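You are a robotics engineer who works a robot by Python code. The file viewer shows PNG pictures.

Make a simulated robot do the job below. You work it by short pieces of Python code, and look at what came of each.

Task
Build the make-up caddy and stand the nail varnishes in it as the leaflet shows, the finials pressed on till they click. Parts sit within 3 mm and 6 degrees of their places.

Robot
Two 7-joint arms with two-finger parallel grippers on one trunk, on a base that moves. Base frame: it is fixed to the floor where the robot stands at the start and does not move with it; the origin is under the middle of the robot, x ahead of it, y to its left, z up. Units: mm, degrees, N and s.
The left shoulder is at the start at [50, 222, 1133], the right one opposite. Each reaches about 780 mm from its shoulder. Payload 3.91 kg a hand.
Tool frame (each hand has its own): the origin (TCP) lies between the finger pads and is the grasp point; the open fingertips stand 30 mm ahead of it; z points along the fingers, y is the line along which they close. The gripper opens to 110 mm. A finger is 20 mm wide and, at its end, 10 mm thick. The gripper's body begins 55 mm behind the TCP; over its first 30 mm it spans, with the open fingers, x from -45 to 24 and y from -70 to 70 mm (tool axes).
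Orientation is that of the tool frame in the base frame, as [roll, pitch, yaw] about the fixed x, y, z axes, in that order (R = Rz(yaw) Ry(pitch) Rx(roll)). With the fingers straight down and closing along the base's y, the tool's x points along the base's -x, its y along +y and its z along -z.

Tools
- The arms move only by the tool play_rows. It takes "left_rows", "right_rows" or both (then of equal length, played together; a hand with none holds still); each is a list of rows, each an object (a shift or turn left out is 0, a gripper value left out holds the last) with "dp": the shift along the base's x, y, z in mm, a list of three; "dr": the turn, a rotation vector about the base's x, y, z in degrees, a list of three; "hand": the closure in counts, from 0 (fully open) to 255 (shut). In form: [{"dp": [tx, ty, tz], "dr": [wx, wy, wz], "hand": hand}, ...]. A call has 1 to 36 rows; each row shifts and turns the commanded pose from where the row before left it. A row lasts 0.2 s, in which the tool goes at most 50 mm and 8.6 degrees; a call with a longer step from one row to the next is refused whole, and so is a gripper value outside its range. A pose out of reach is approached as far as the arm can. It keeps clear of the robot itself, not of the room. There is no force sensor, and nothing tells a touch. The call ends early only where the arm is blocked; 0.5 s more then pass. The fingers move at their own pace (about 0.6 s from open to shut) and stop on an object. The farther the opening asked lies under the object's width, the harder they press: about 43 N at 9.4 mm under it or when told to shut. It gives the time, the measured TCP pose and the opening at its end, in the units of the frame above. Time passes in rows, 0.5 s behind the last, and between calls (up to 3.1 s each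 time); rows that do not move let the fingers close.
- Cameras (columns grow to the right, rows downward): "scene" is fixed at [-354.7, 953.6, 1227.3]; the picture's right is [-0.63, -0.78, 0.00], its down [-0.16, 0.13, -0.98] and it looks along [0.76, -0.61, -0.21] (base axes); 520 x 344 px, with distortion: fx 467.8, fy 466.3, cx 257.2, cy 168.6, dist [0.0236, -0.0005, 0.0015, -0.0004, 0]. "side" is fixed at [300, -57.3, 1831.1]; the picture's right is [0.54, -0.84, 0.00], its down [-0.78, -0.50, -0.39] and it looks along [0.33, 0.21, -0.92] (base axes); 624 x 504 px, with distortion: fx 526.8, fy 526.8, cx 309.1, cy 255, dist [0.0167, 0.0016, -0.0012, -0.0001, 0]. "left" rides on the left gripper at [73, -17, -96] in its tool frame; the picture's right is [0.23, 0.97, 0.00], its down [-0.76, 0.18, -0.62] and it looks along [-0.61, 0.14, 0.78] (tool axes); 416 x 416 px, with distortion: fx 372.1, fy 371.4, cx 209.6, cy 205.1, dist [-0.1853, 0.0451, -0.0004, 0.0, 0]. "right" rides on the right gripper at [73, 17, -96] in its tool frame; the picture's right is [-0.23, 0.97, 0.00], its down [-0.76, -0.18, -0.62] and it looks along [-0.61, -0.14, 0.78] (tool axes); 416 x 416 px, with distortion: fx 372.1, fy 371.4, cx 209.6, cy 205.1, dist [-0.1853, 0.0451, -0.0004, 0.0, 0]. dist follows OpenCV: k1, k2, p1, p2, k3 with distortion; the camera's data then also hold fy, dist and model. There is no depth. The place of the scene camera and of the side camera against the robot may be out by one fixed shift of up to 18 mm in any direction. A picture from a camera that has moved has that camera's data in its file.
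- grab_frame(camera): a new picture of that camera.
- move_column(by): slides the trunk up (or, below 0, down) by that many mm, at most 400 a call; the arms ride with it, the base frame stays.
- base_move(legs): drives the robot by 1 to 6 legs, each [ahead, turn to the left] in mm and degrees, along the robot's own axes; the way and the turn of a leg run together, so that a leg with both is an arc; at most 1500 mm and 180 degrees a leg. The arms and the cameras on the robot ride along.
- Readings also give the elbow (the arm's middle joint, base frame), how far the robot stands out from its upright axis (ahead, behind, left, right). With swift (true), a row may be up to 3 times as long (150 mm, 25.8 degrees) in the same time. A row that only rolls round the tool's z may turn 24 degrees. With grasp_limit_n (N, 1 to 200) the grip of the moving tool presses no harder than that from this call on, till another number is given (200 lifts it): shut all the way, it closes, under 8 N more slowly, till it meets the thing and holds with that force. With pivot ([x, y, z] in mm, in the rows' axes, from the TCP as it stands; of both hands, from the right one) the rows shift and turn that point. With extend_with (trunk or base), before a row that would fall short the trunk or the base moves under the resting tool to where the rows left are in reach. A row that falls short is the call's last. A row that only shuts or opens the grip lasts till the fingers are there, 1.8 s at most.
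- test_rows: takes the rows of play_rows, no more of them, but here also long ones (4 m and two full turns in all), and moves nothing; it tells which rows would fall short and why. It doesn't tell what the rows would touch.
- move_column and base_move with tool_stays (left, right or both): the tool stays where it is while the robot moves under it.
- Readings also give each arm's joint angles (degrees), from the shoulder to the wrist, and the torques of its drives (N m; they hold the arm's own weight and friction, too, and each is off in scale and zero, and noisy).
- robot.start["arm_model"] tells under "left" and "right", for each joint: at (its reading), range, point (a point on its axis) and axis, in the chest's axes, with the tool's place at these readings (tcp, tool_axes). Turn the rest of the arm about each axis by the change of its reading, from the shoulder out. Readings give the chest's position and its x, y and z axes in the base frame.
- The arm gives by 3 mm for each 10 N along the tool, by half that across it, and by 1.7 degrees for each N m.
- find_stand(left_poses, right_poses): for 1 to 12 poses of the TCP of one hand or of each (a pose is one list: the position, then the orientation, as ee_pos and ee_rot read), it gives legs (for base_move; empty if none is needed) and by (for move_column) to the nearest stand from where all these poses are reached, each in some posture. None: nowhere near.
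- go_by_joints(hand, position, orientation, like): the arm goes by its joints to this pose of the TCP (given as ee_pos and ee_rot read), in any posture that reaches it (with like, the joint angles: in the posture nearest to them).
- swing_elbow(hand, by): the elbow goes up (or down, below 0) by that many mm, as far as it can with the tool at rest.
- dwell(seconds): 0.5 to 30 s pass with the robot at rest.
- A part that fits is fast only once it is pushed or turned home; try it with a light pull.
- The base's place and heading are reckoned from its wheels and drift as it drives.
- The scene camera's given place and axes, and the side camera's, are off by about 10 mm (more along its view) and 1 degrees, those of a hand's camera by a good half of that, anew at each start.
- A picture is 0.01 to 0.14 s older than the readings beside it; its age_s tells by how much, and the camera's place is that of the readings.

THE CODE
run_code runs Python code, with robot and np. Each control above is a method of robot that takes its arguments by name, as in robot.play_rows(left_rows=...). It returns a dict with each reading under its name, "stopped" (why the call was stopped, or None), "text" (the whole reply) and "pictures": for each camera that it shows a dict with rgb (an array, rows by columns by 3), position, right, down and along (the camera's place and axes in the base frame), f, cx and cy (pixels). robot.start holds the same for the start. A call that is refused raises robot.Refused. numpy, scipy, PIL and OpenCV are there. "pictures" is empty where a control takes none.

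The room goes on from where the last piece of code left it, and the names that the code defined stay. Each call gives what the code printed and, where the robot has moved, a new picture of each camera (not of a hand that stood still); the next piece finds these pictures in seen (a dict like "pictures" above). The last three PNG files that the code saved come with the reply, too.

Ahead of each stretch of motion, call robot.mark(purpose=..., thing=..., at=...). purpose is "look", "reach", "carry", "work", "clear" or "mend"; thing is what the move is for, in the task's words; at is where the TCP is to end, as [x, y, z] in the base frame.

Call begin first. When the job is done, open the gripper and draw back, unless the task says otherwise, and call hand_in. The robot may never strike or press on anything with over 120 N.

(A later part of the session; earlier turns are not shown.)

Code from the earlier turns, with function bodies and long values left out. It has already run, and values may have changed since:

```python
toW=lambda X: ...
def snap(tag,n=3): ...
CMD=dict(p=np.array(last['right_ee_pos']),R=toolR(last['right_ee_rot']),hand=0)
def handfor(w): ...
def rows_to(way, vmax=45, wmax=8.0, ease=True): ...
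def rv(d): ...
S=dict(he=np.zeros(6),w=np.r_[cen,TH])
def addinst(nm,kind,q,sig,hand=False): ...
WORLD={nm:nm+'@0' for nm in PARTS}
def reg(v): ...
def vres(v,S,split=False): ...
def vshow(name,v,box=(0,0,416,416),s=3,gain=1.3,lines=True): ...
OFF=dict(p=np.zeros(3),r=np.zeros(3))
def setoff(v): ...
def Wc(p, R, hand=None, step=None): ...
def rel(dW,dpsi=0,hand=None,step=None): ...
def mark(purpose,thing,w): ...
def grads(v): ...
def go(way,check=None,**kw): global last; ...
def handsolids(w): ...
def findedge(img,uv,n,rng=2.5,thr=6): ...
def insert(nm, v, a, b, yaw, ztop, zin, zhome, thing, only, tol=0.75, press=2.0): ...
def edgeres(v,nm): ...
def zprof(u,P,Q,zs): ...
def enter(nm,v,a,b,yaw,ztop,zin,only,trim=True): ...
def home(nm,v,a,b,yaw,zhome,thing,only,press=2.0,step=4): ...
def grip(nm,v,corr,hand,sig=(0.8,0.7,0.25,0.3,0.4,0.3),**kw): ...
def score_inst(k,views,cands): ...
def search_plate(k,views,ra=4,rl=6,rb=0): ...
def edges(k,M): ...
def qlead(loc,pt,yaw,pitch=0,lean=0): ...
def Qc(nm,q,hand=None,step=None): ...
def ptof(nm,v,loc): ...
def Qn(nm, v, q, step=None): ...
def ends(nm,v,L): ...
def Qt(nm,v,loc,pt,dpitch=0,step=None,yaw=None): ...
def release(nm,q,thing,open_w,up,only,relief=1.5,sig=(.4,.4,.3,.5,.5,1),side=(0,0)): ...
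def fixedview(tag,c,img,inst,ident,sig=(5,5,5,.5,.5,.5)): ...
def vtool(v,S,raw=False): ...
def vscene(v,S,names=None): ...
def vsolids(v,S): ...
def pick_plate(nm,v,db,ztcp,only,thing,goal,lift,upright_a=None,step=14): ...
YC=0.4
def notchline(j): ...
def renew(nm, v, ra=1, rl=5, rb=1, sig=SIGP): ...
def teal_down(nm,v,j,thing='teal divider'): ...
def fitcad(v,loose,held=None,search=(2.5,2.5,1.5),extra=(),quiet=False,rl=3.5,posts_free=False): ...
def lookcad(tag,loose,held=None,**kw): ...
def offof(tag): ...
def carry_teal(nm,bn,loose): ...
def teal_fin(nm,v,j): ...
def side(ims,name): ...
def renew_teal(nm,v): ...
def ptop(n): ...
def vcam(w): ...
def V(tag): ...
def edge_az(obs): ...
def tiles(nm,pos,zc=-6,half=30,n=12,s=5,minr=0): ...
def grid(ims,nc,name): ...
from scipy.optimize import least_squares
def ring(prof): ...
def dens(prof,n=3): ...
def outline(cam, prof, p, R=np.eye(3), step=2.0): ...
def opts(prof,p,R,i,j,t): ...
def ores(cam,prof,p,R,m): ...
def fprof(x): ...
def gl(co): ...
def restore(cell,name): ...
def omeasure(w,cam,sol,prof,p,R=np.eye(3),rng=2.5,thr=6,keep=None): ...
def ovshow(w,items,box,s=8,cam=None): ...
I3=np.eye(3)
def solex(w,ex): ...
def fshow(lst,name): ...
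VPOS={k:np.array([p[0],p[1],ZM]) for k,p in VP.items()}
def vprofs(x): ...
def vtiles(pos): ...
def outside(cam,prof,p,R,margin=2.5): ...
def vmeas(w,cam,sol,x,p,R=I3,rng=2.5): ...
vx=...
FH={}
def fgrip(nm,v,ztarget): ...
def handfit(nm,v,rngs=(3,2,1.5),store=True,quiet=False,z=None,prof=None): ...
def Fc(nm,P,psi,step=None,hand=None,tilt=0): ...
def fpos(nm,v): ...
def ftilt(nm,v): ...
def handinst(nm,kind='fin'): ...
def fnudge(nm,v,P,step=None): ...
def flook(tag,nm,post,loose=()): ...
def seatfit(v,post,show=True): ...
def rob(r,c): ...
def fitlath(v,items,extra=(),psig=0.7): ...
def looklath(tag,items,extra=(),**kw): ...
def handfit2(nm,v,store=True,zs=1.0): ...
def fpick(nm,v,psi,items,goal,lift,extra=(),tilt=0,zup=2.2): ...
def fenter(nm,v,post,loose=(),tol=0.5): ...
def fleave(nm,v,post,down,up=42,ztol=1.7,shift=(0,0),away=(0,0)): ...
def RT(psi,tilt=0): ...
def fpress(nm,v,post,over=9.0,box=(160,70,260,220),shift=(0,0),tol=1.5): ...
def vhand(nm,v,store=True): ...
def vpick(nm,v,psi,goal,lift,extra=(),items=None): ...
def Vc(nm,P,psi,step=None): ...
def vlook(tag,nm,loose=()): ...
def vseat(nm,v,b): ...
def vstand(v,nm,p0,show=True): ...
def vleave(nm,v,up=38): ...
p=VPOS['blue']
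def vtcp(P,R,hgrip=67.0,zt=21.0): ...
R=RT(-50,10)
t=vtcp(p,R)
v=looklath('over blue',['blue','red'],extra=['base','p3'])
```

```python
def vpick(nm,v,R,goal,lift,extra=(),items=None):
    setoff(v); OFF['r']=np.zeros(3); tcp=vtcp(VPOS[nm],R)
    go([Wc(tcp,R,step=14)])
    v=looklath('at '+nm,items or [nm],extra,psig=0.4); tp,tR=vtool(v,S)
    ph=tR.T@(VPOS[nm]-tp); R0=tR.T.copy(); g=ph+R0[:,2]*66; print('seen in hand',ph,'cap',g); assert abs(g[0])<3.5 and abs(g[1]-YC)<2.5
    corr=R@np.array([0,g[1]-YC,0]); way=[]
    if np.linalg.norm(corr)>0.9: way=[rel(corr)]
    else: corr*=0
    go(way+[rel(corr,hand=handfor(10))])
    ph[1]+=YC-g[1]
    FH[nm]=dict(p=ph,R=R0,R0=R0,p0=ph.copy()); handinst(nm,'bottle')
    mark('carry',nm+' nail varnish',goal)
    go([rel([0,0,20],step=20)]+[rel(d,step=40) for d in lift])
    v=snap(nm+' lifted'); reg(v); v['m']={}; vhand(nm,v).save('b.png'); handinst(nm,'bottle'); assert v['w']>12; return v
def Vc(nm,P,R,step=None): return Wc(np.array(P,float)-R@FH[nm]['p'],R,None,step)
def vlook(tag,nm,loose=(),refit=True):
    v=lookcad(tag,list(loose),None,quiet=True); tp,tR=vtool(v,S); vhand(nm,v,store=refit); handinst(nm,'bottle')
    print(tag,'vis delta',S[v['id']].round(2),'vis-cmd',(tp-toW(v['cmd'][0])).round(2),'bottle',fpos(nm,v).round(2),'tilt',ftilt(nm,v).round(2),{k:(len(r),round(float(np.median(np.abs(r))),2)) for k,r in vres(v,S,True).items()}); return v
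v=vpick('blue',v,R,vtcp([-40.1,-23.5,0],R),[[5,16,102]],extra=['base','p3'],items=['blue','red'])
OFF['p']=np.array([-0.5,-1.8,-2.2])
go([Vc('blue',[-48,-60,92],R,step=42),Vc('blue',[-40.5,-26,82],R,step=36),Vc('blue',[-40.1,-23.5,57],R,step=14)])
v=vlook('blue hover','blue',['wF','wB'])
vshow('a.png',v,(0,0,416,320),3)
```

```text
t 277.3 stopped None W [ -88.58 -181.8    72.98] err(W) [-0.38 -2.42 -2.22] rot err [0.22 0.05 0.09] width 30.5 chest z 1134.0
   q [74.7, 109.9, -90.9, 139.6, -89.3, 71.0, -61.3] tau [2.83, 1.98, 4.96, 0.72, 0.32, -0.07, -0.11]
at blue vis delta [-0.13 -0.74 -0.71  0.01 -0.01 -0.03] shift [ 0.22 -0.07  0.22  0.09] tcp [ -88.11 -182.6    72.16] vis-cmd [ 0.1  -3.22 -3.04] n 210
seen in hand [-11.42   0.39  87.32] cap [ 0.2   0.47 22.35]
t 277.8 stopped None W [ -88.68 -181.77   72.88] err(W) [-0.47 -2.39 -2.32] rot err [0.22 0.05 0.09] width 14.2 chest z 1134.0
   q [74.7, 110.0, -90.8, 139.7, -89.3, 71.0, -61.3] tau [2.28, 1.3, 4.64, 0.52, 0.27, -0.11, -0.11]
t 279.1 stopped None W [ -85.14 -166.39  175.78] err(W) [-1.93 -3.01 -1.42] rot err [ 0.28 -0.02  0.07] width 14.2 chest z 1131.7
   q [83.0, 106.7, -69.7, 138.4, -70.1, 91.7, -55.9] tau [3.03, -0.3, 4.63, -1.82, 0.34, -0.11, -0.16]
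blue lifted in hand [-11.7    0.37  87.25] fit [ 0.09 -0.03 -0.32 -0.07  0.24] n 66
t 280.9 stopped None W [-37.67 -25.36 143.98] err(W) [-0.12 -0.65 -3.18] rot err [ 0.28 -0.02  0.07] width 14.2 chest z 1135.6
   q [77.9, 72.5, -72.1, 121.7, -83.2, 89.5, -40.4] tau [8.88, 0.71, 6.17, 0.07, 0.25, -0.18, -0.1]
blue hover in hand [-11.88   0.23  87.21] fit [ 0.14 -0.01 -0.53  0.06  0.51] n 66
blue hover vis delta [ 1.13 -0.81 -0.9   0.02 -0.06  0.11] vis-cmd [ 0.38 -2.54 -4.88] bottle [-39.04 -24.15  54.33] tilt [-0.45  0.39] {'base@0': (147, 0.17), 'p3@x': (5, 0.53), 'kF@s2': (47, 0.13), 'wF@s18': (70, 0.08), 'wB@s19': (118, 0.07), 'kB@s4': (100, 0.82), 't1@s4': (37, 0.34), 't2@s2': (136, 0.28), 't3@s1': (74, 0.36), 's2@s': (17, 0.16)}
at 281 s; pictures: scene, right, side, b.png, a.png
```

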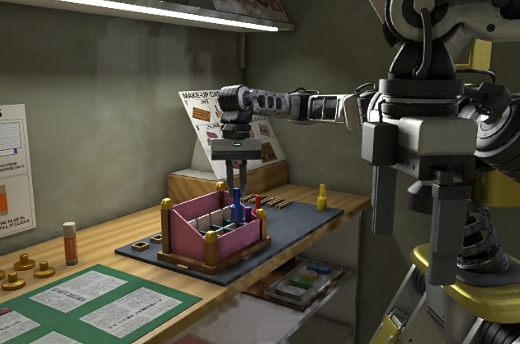

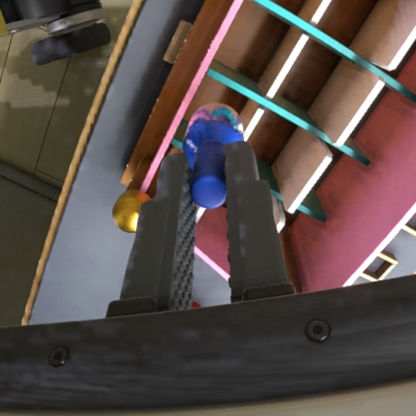

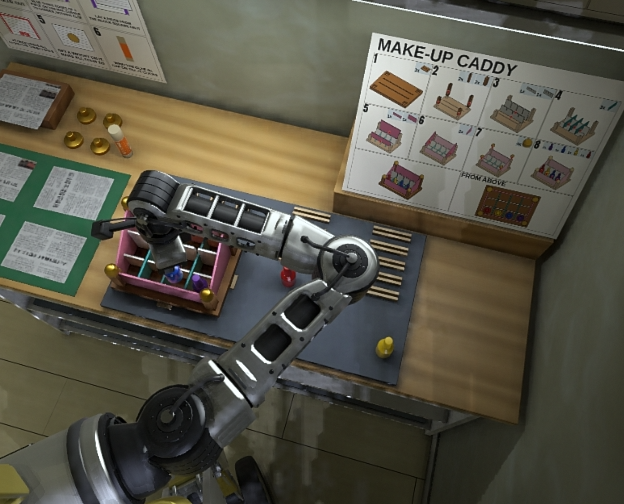

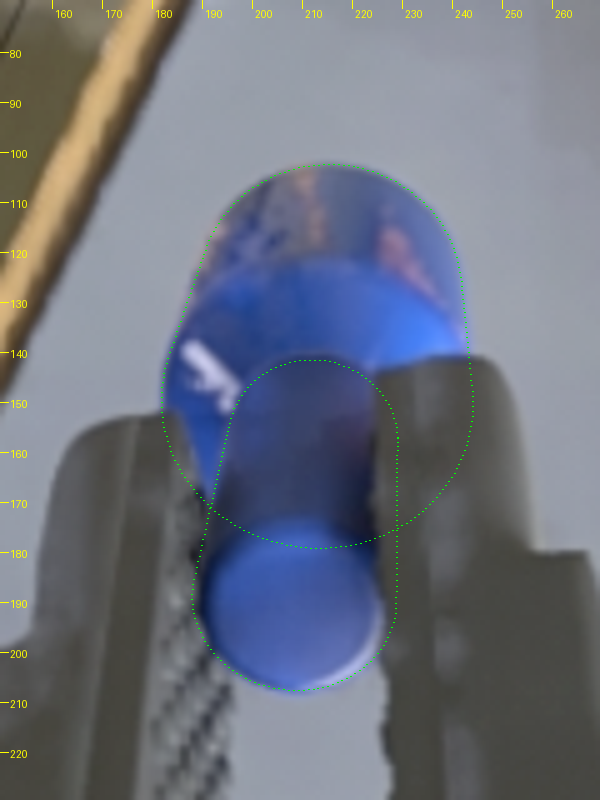

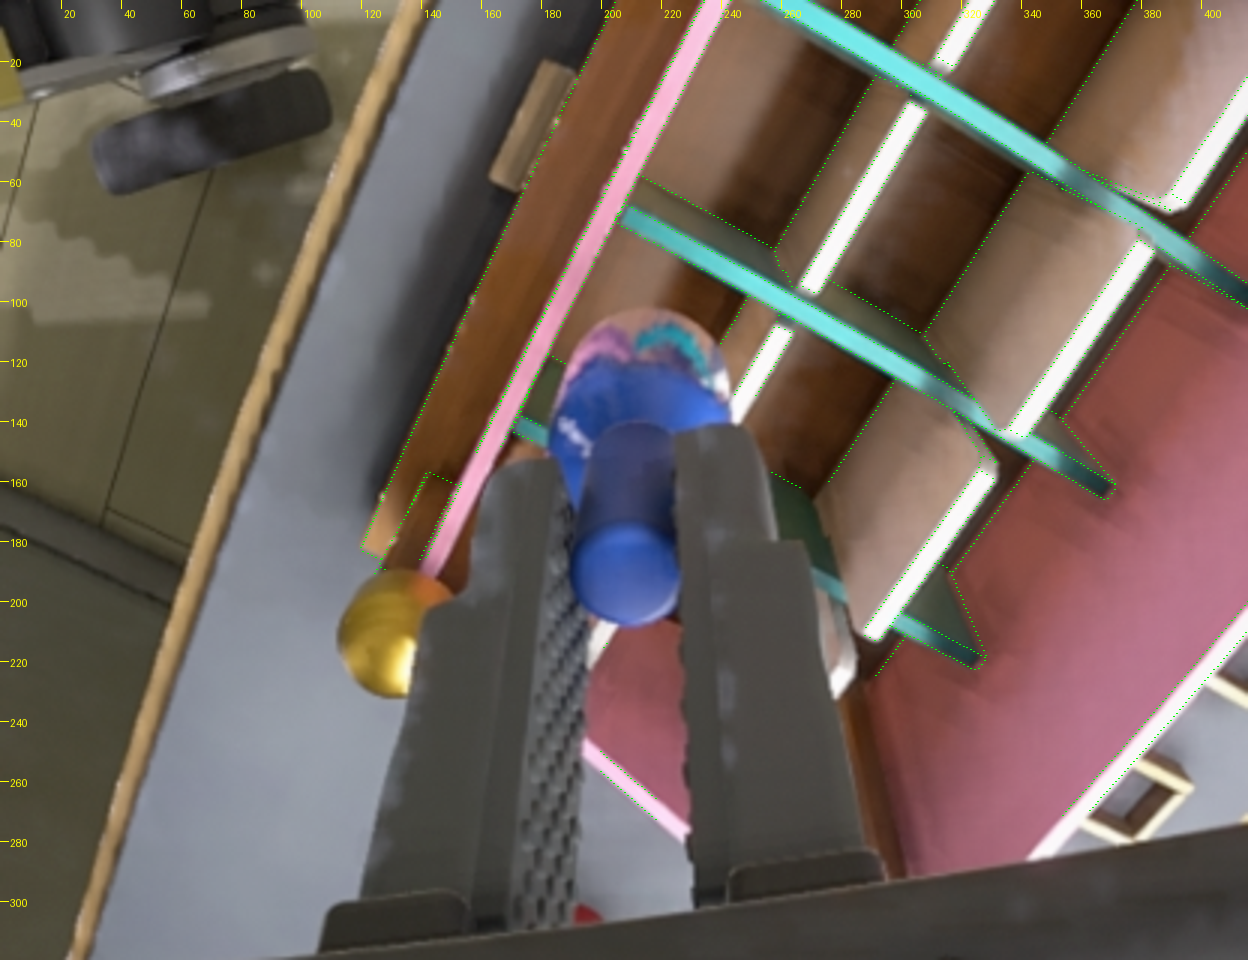

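```python
def vseat(nm,v,b):
    go([fnudge(nm,v,[-40.1,b,46],step=10),fnudge(nm,v,[-40.1,b,5],step=14)])
    v=vlook(nm+' low',nm,refit=False); z0=(vtool(v,S)[0]-toW(v['cmd'][0]))[2]; F=fpos(nm,v)
    t=[F[0]+0.65*(-40.1-F[0]),F[1]+0.65*(b-F[1])]
    go([fnudge(nm,v,t+[1.5]),fnudge(nm,v,t+[-1.2],step=1.4)])
    v=vlook(nm+' down',nm,refit=False); print('give',(vtool(v,S)[0]-toW(v['cmd'][0]))[2]-z0); F=fpos(nm,v)
    return v,(F[2]<0.8 and np.hypot(F[0]+40.1,F[1]-b)<1.5)
v,ok=vseat('blue',v,-23.5); vshow('b.png',v,(0,0,416,320),3)
if ok: v=vleave('blue',v)
```

```text
t 282.0 stopped None W [-37.87 -26.25  96.58] err(W) [ 0.75 -2.18 -1.24] rot err [0.22 0.05 0.09] width 14.2 chest z 1135.6
   q [71.8, 72.6, -75.3, 121.6, -89.3, 82.8, -41.5] tau [8.42, 1.54, 6.6, 0.34, 0.23, -0.26, -0.14]
blue low in hand [-11.97   0.21  87.23] fit [-0.09  0.08 -0.41  0.16  0.22] n 64
blue low vis delta [-0.09  0.51 -0.74 -0.03 -0.07  0.12] vis-cmd [ 0.85 -0.85 -3.55] bottle [-39.78 -21.85   6.34] tilt [-0.34  0.42] {'base@0': (172, 0.21), 'p3@x': (8, 0.35), 'kF@s2': (51, 0.14), 'wF@s18': (105, 0.09), 'wB@s19': (102, 0.08), 'kB@s4': (1, 0.71), 't1@s4': (8, 1.52), 't2@s2': (21, 0.83), 't3@s1': (33, 0.25), 's2@s': (1, 0.55)}
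t 282.9 stopped None W [-38.66 -26.4   88.08] err(W) [ 0.16 -1.26 -2.21] rot err [ 0.14 -0.01  0.09] width 14.2 chest z 1135.7
   q [70.9, 72.6, -75.7, 121.7, -90.2, 81.9, -41.5] tau [9.02, 0.89, 5.73, 0.33, 0.27, -0.07, 0.04]
blue down in hand [-12.41  -0.5   87.16] fit [-0.16 -0.21 -0.73  0.54  0.15] n 59
blue down vis delta [ 0.61 -0.13 -1.17  0.01 -0.03  0.19] vis-cmd [ 0.12 -2.78 -2.88] bottle [-40.58 -24.81  -0.53] tilt [-0.44  0.38] {'base@0': (174, 0.16), 'p3@x': (9, 0.6), 'kF@s2': (52, 0.2), 'wF@s18': (113, 0.13), 'wB@s19': (124, 0.17), 'kB@s4': (4, 0.68), 't1@s4': (25, 0.58), 't2@s2': (158, 0.42), 't3@s1': (76, 0.16), 's2@s': (2, 0.45)}
give 0.6682891029405624
t 284.4 stopped None W [-37.2  -26.47 125.68] err(W) [ 1.62 -1.33 -2.61] rot err [ 0.14 -0.01  0.09] width 27.0 chest z 1135.6
   q [74.7, 72.7, -72.3, 122.1, -85.7, 87.2, -40.6] tau [8.07, 0.27, 5.34, -0.53, 0.14, -0.27, -0.15]
blue stands at [-40.97 -24.24  -0.01  -0.03  -0.15] n 87 med 0.385
at 284 s; pictures: scene, right, side, b.png, a.png
```

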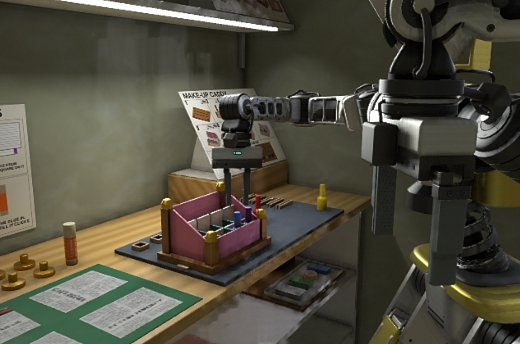

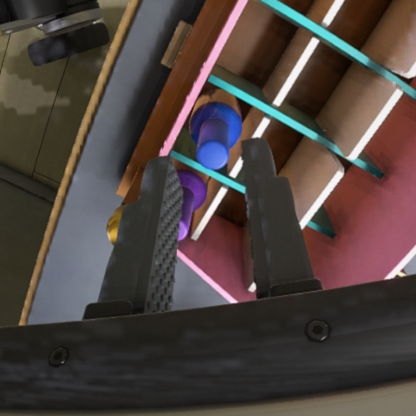

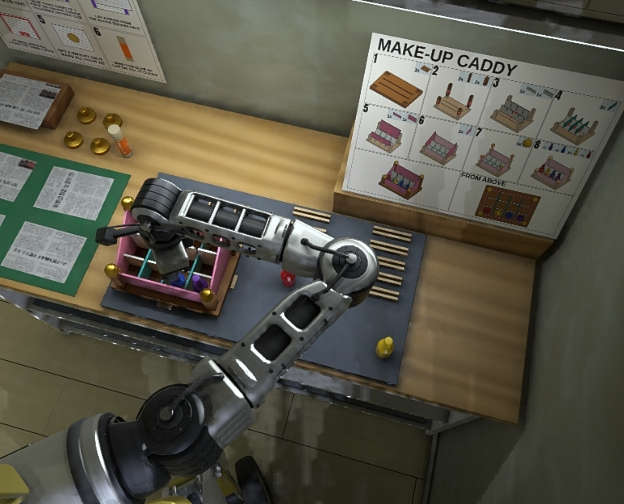

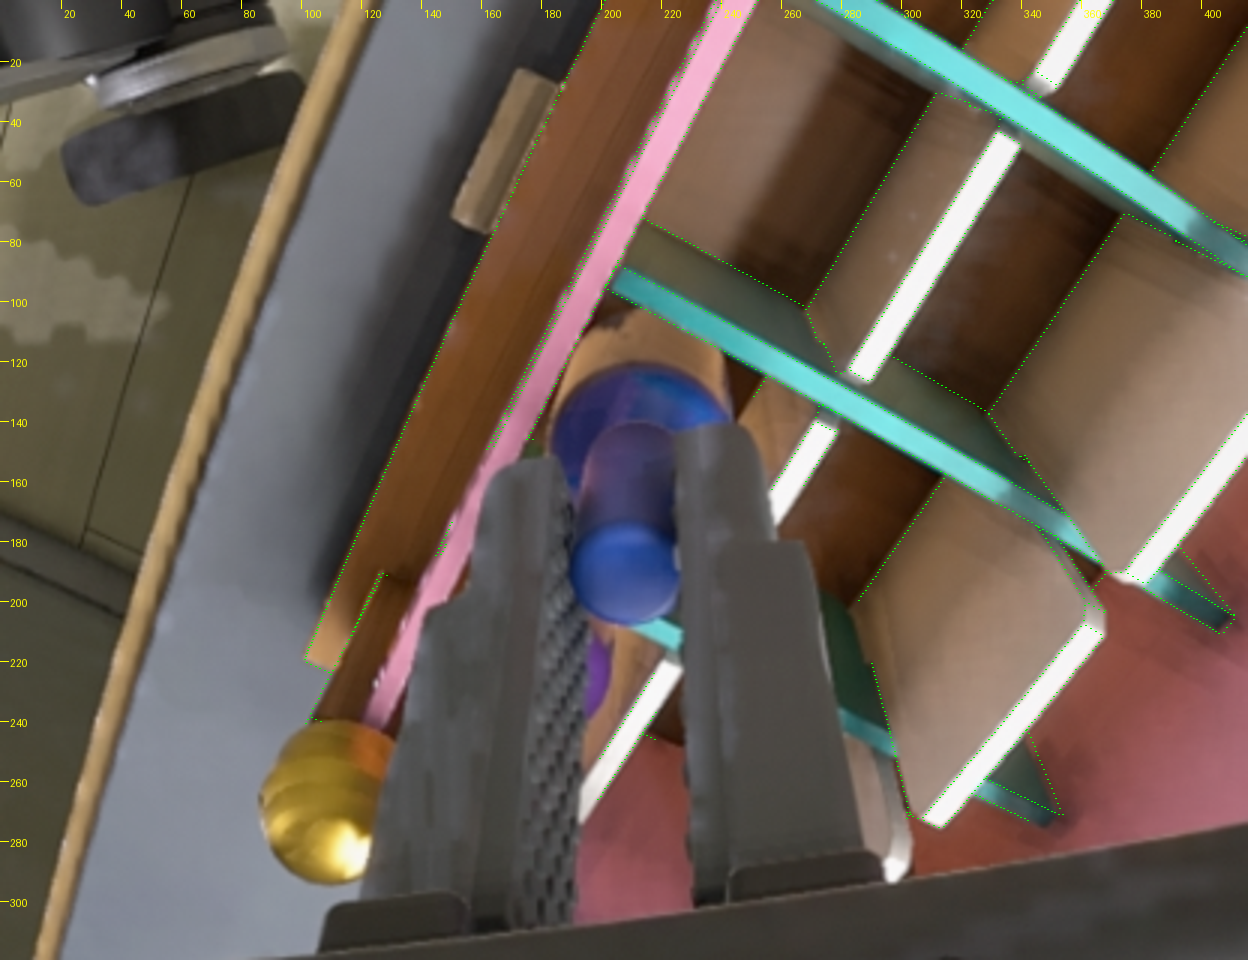

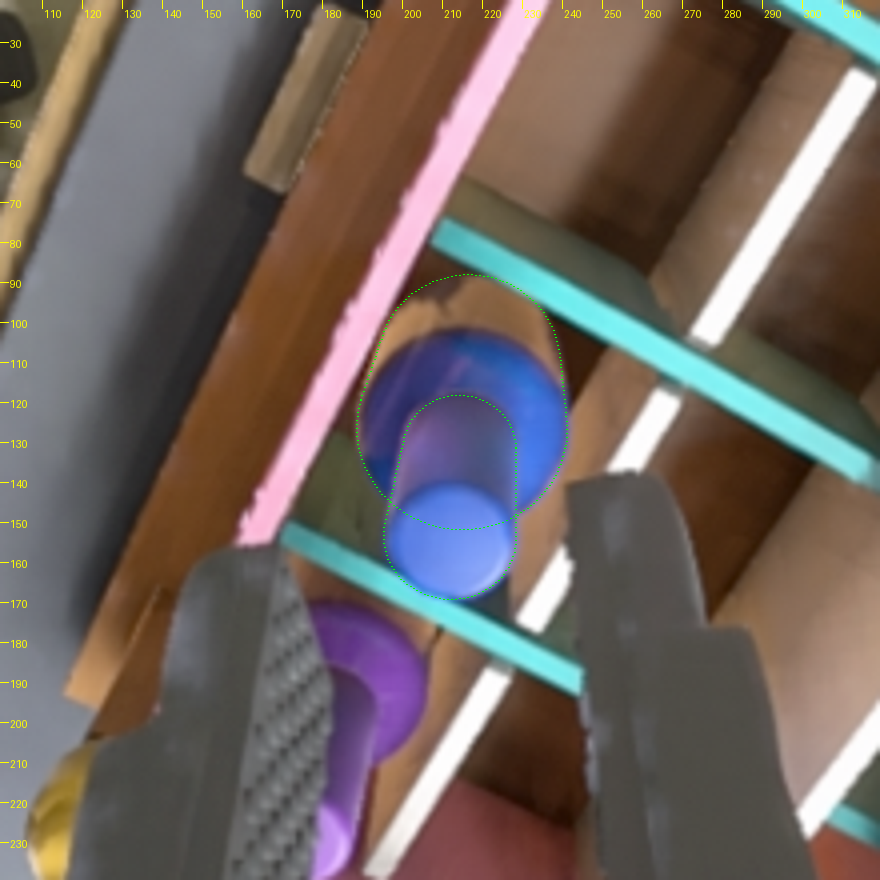

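```python
from PIL import Image
a=robot.grab_frame(camera='side')['pictures']['side']['rgb']; Image.fromarray(a).resize((1248,1008),Image.LANCZOS).save('a.png')
a=robot.grab_frame(camera='scene')['pictures']['scene']['rgb']; Image.fromarray(a).resize((1560,1032),Image.LANCZOS).save('b.png')
print(toW(CMD['p']),CMD['hand'],WORLD)
```

```text
[-38.82 -25.14 128.28] 192.4090909090909 {'base': 'base@0', 'p1': 'p1@s19', 'p2': 'p2@s16', 'p3': 'p3@x', 'p4': 'p4@s8', 'kF': 'kF@s2', 'wF': 'wF@s18', 'wB': 'wB@s19', 'kB': 'kB@s4', 't1': 't1@s4', 't2': 't2@s2', 't3': 't3@s1', 's1': 's1@s1', 's2': 's2@s', 'purple': 'purple@s', 'red': 'red@0', 'yellow': 'yellow@0', 'blue': 'blue@s', 'f2': 'f2@s', 'f3': 'f3@s', 'f4': 'f4@s', 'f1': 'f1@s'}
at 284 s; pictures: a.png, b.png
```

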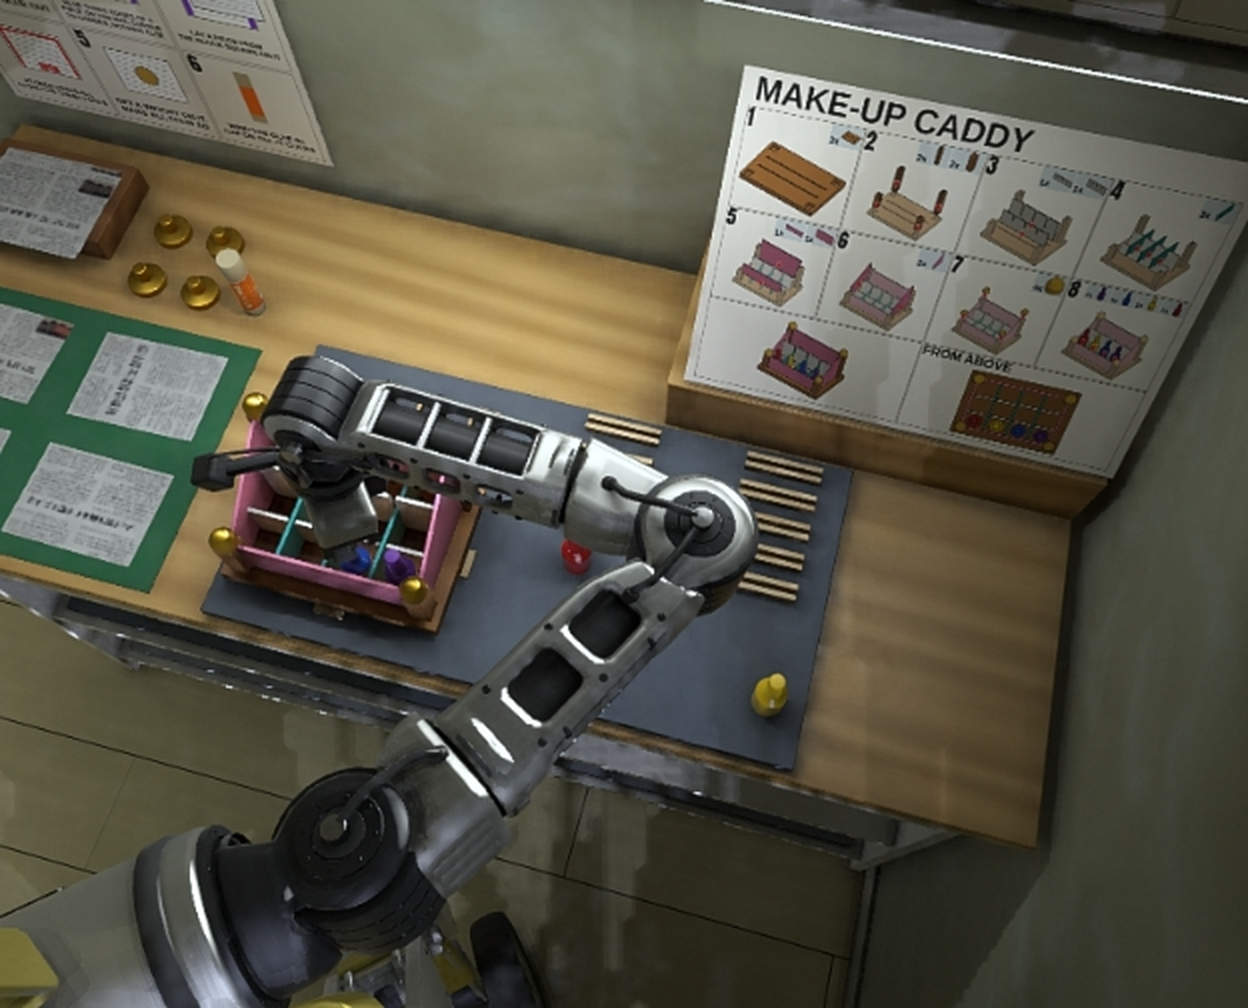

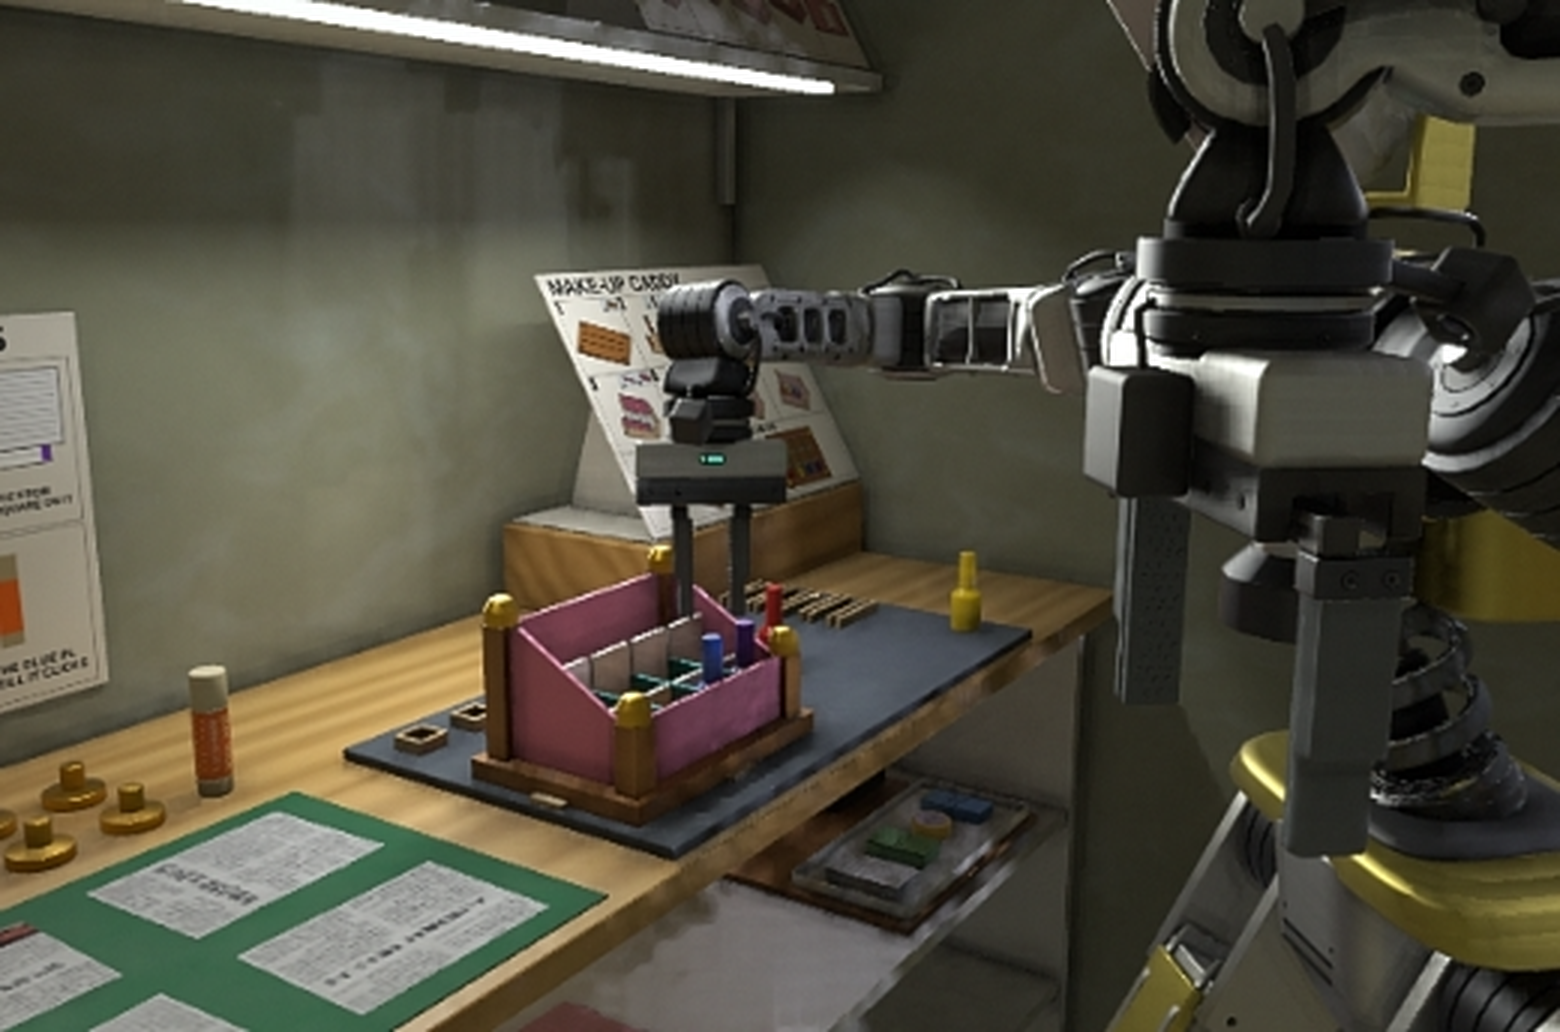

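```python
nm='yellow'
OFF['p']=np.array([-0.5,-1.8,-2.2]); OFF['r']=np.zeros(3)
for psi,tilt in [(-50,10),(-45,0),(-50,0),(-50,5)]:
    R=RT(psi,tilt); t=vtcp(VPOS[nm],R); g=vtcp([-40.1,23.5,0],R)
    way=[Wc([-32,-110,136],RT(-50,10),hand=handfor(30),step=45),Wc([-35,-300,132],R,step=45),Wc(t+[0,2,44],R,step=35),Wc(t,R,step=30),Wc(t+[0,0,20],R),Wc(t+[10,70,102],R),Wc(vtcp([-36,-200,92],R),R),Wc(vtcp([-40,5,90],R),R),Wc(g+[0,0,57],R),Wc(g,R)]
    rows,_,_,_=rows_to(way)
    print(psi,tilt,len(rows),t.round(1),robot.test_rows(right_rows=rows)['text'][:400])
```

```text
-50 10 30 [ -56.4 -441.1   71.9] every row is in reach
-45 0 29 [ -58.8 -438.3   72.2] every row is in reach
-50 0 29 [ -58.8 -438.3   72.2] every row is in reach
-50 5 30 [ -57.6 -439.7   72.1] every row is in reach
at 284 s; pictures: scene, side
```

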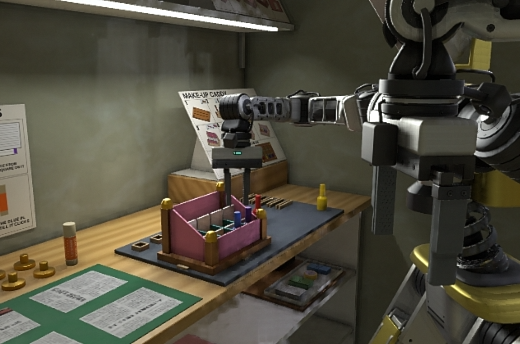

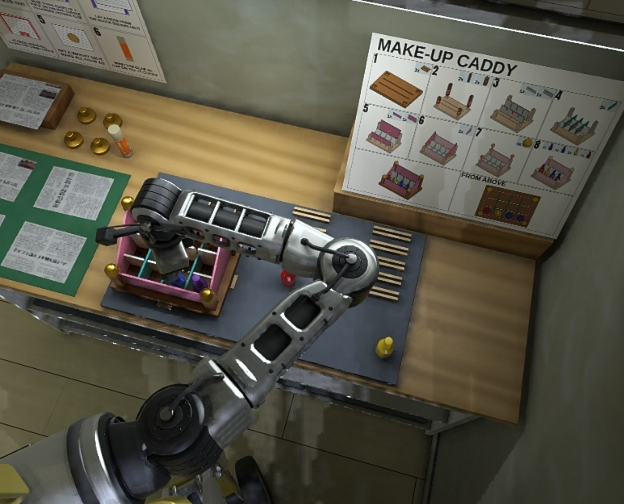

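```python
nm='yellow'; R=RT(-50,0); t=vtcp(VPOS[nm],R)
mark('reach',nm+' nail varnish',t)
go([Wc([-33,-110,134],RT(-50,8),hand=handfor(30),step=45),Wc([-40,-300,130],R,step=45),Wc(t+[0,2,44],R,step=36),Wc(t+[0,0,29],R,step=16)])
v=looklath('over '+nm,[nm],extra=[]); print(VPOS[nm])
ovshow(v,[(Q,VPOS[nm],I3) for Q in vprofs(vx)],(100,20,320,280),4).save('a.png')
```

```text
t 287.3 stopped None W [ -57.72 -439.06  102.48] err(W) [ 0.58 -2.57 -0.92] rot err [0.23 0.19 0.01] width 30.5 chest z 1133.7
   q [80.2, 141.6, -92.6, 115.8, -86.4, 78.9, -115.9] tau [-3.63, 0.78, 6.71, -0.36, 0.08, 0.02, -0.08]
over yellow vis delta [-0.1  -1.21  0.14 -0.03  0.01 -0.  ] shift [0.06 0.73] tcp [ -58.28 -438.6   101.39] vis-cmd [ 0.01 -2.1  -2.01] n 130
[ -58.43 -437.3   -15.8 ]
at 287 s; pictures: scene, right, side, a.png
```

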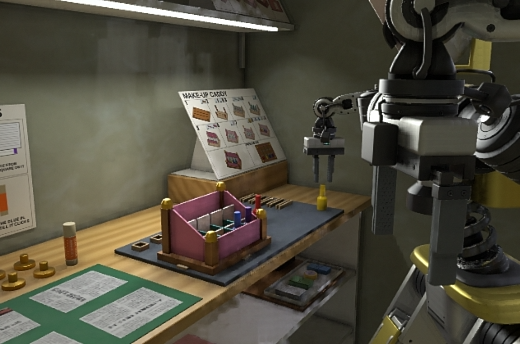

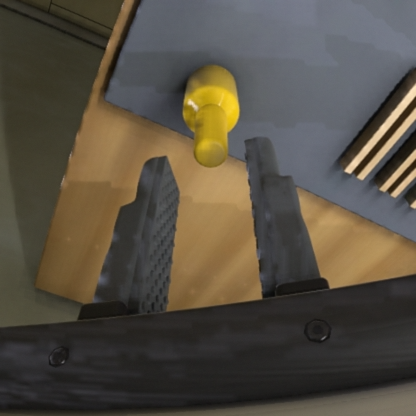

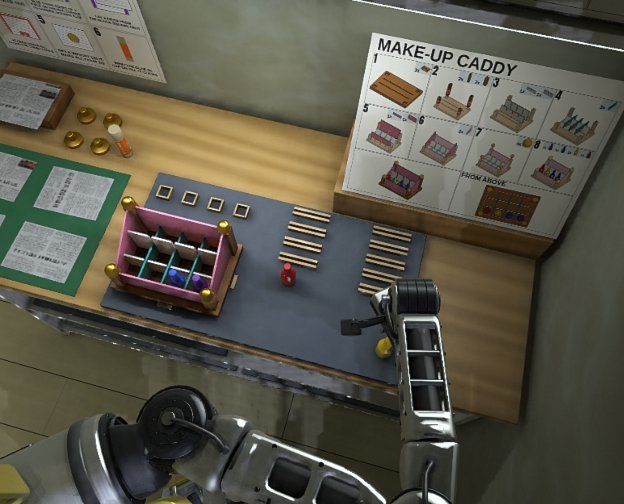

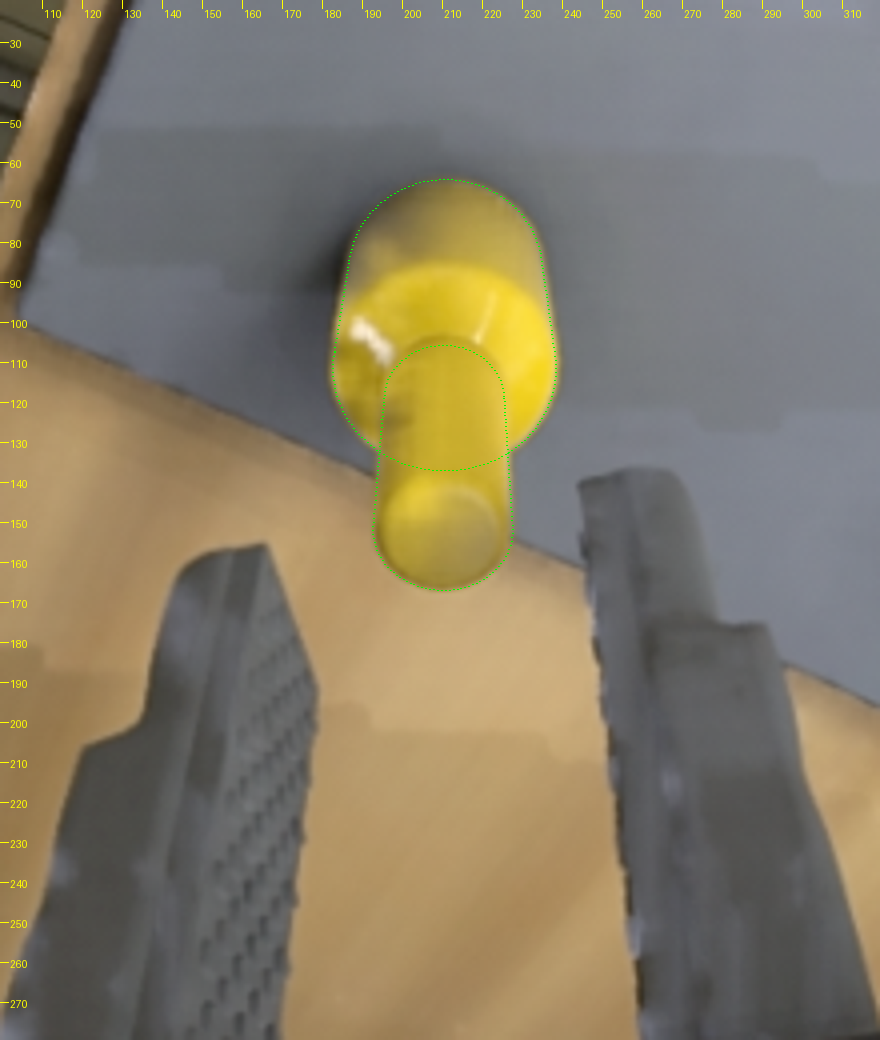

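```python
v=vpick(nm,v,R,vtcp([-40.1,23.5,0],R),lift=[[8,50,62]])
```

```text
t 288.2 stopped None W [ -60.16 -435.38   71.68] err(W) [-1.41  0.08 -2.54] rot err [ 0.23  0.19 -0.09] width 30.5 chest z 1133.7
   q [80.8, 140.5, -98.4, 115.8, -89.4, 74.1, -114.8] tau [-2.55, 1.18, 5.4, -0.27, 0.03, 0.0, -0.07]
at yellow vis delta [-0.53  0.49 -0.85  0.01  0.01 -0.  ] shift [ 0.1 -0.1] tcp [ -59.53 -436.14   71.66] vis-cmd [-0.78 -0.69 -2.55] n 151
seen in hand [-2.16 -0.04 87.46] cap [-1.84  0.08 21.46]
t 288.8 stopped None W [ -60.13 -435.28   71.48] err(W) [-1.38  0.17 -2.74] rot err [ 0.23  0.19 -0.09] width 14.2 chest z 1133.7
   q [80.8, 140.5, -98.5, 115.8, -89.4, 74.0, -114.8] tau [-2.83, 1.19, 6.29, -0.15, 0.11, 0.06, -0.15]
t 289.9 stopped None W [ -52.67 -385.74  135.28] err(W) [-1.92 -0.29 -0.94] rot err [ 0.17  0.27 -0.09] width 14.2 chest z 1135.6
   q [78.5, 138.5, -84.3, 123.1, -83.6, 83.7, -104.7] tau [-1.87, 1.25, 5.95, -1.27, 0.22, -0.06, -0.16]
yellow lifted in hand [-2.71 -0.28 87.45] fit [-0.24 -0.1  -0.27  0.4   0.63] n 81
at 290 s; pictures: scene, right, side, b.png
```

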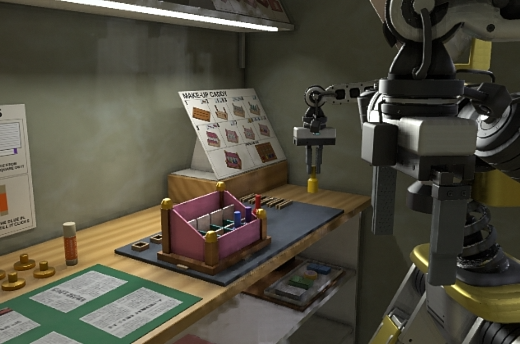

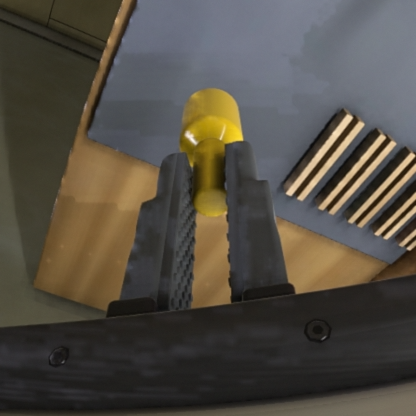

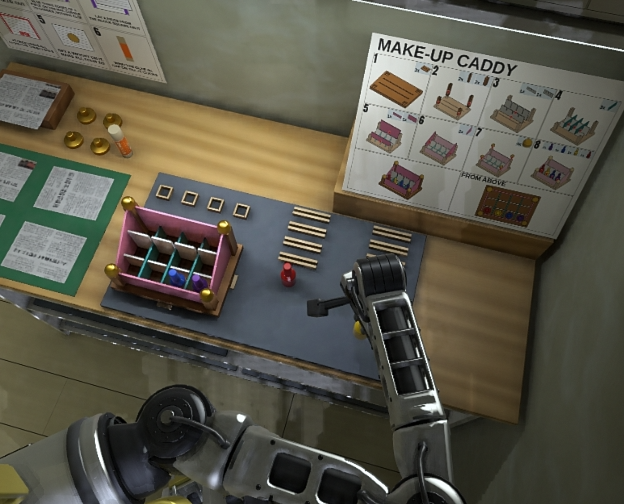

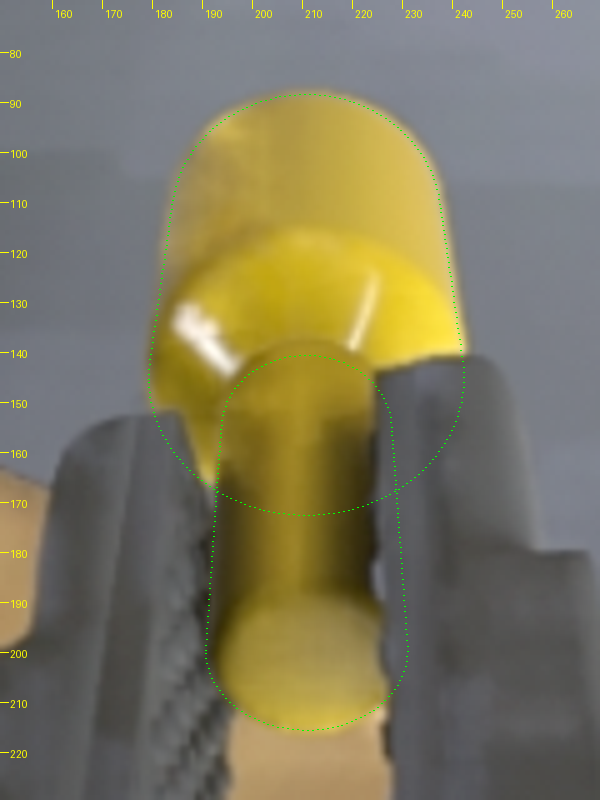

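```python
OFF['p']=np.array([-0.8,-0.8,-2.0]); OFF['r']=np.zeros(3)
go([Vc(nm,[-38,-250,90],R,step=46),Vc(nm,[-38,-30,94],R,step=45),Vc(nm,[-40,15,89],R,step=25),Vc(nm,[-40.1,23.5,72],R,step=20),Vc(nm,[-40.1,23.5,57],R,step=14)])
v=vlook(nm+' hover',nm,['wF','wB'])
vshow('a.png',v,(60,0,360,300),3)
```

```text
t 293.0 stopped None W [-40.2   25.57 144.88] err(W) [ 0.63 -0.98 -1.57] rot err [ 0.23  0.19 -0.09] width 14.2 chest z 1133.7
   q [79.6, 56.1, -72.5, 116.4, -91.3, 100.2, -30.1] tau [10.51, 0.06, 6.04, 0.11, 0.15, -0.06, -0.14]
yellow hover in hand [-2.79 -0.25 87.45] fit [ 0.03 -0.1  -0.57  0.38  0.72] n 80
yellow hover vis delta [-1.17 -0.77 -1.25  0.03  0.02  0.11] vis-cmd [ 0.12 -1.89 -2.65] bottle [-39.23  22.79  56.35] tilt [-0.1   0.68] {'base@0': (151, 0.24), 'p2@s16': (14, 0.59), 'p3@x': (9, 0.69), 'kF@s2': (208, 0.16), 'wF@s19': (67, 0.09), 'wB@s20': (132, 0.1), 'kB@s4': (15, 1.61), 't1@s4': (4, 0.47), 't2@s2': (40, 0.16), 't3@s1': (104, 0.24), 's1@s1': (40, 0.18), 's2@s': (1, 0.21)}
at 293 s; pictures: scene, right, side, a.png
```

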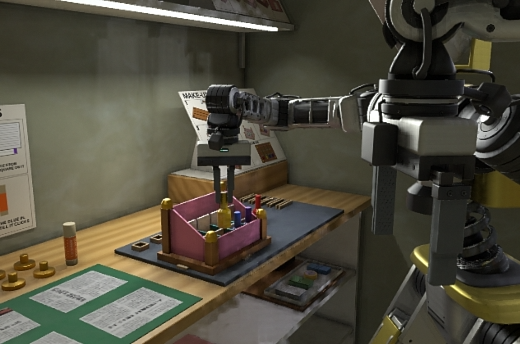

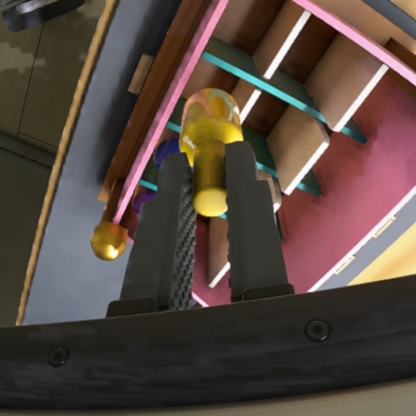

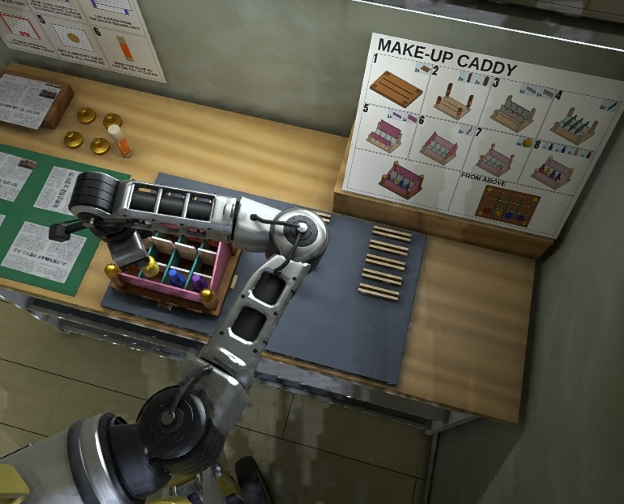

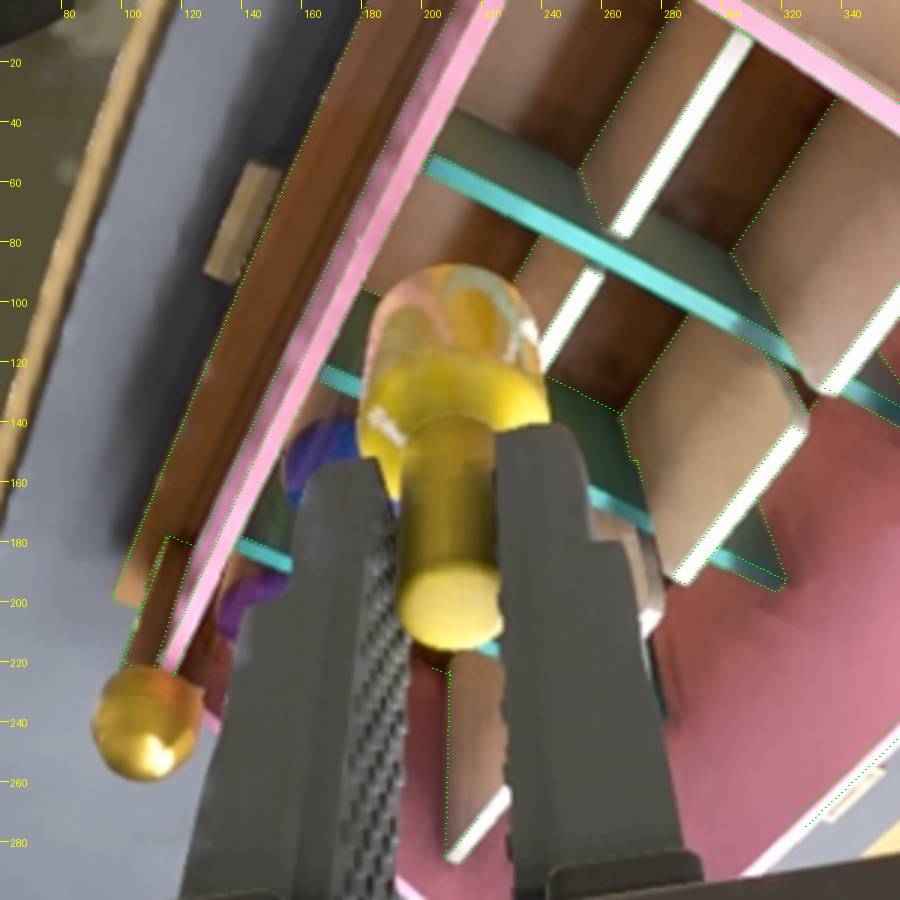

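```python
v,ok=vseat(nm,v,23.5); print(ok)
vshow('a.png',v,(60,0,360,300),3)
```

```text
t 294.5 stopped None W [-40.86  26.11  91.08] err(W) [ 0.84 -1.15 -4.03] rot err [0.23 0.19 0.01] width 14.2 chest z 1133.8
   q [73.5, 56.4, -75.6, 116.3, -97.9, 94.1, -30.9] tau [10.45, 0.98, 6.41, 0.7, 0.03, -0.13, -0.03]
yellow low in hand [-3.15  0.27 87.45] fit [-0.36 -0.01 -0.55  0.01  0.04] n 49
yellow low vis delta [ 0.23 -0.29  0.34 -0.06 -0.07  0.08] vis-cmd [ 0.58 -2.11 -3.75] bottle [-39.62  23.26   3.9 ] tilt [-0.11  0.69] {'base@0': (160, 0.27), 'p3@x': (15, 1.14), 'kF@s2': (188, 0.21), 'wF@s19': (88, 0.12), 'wB@s20': (127, 0.09), 'kB@s4': (2, 0.45), 't1@s4': (10, 0.29), 't2@s2': (18, 0.26), 't3@s1': (117, 0.26), 's1@s1': (117, 0.38)}
t 295.3 stopped None W [-43.02  25.05  88.48] err(W) [-1.01 -2.37 -1.53] rot err [ 0.23  0.19 -0.09] width 14.2 chest z 1133.7
   q [73.0, 56.3, -75.9, 116.5, -98.4, 93.7, -30.6] tau [10.18, 0.96, 5.95, 0.88, 0.11, -0.1, -0.05]
yellow down in hand [-2.65  0.33 87.45] fit [-0.34  0.06 -0.13  0.01  0.07] n 46
yellow down vis delta [ 0.39  0.04 -0.89 -0.05 -0.05  0.08] vis-cmd [-0.75 -2.05 -2.55] bottle [-41.14  23.4   -0.  ] tilt [-0.19  0.74] {'base@0': (165, 0.35), 'p3@x': (15, 1.27), 'kF@s2': (156, 0.21), 'wF@s19': (97, 0.2), 'wB@s20': (138, 0.15), 'kB@s4': (3, 0.66), 't1@s4': (11, 0.5), 't2@s2': (15, 0.22), 't3@s1': (119, 0.28), 's1@s1': (115, 0.39)}
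give 1.1949383423679052
True
at 295 s; pictures: scene, right, side, a.png
```

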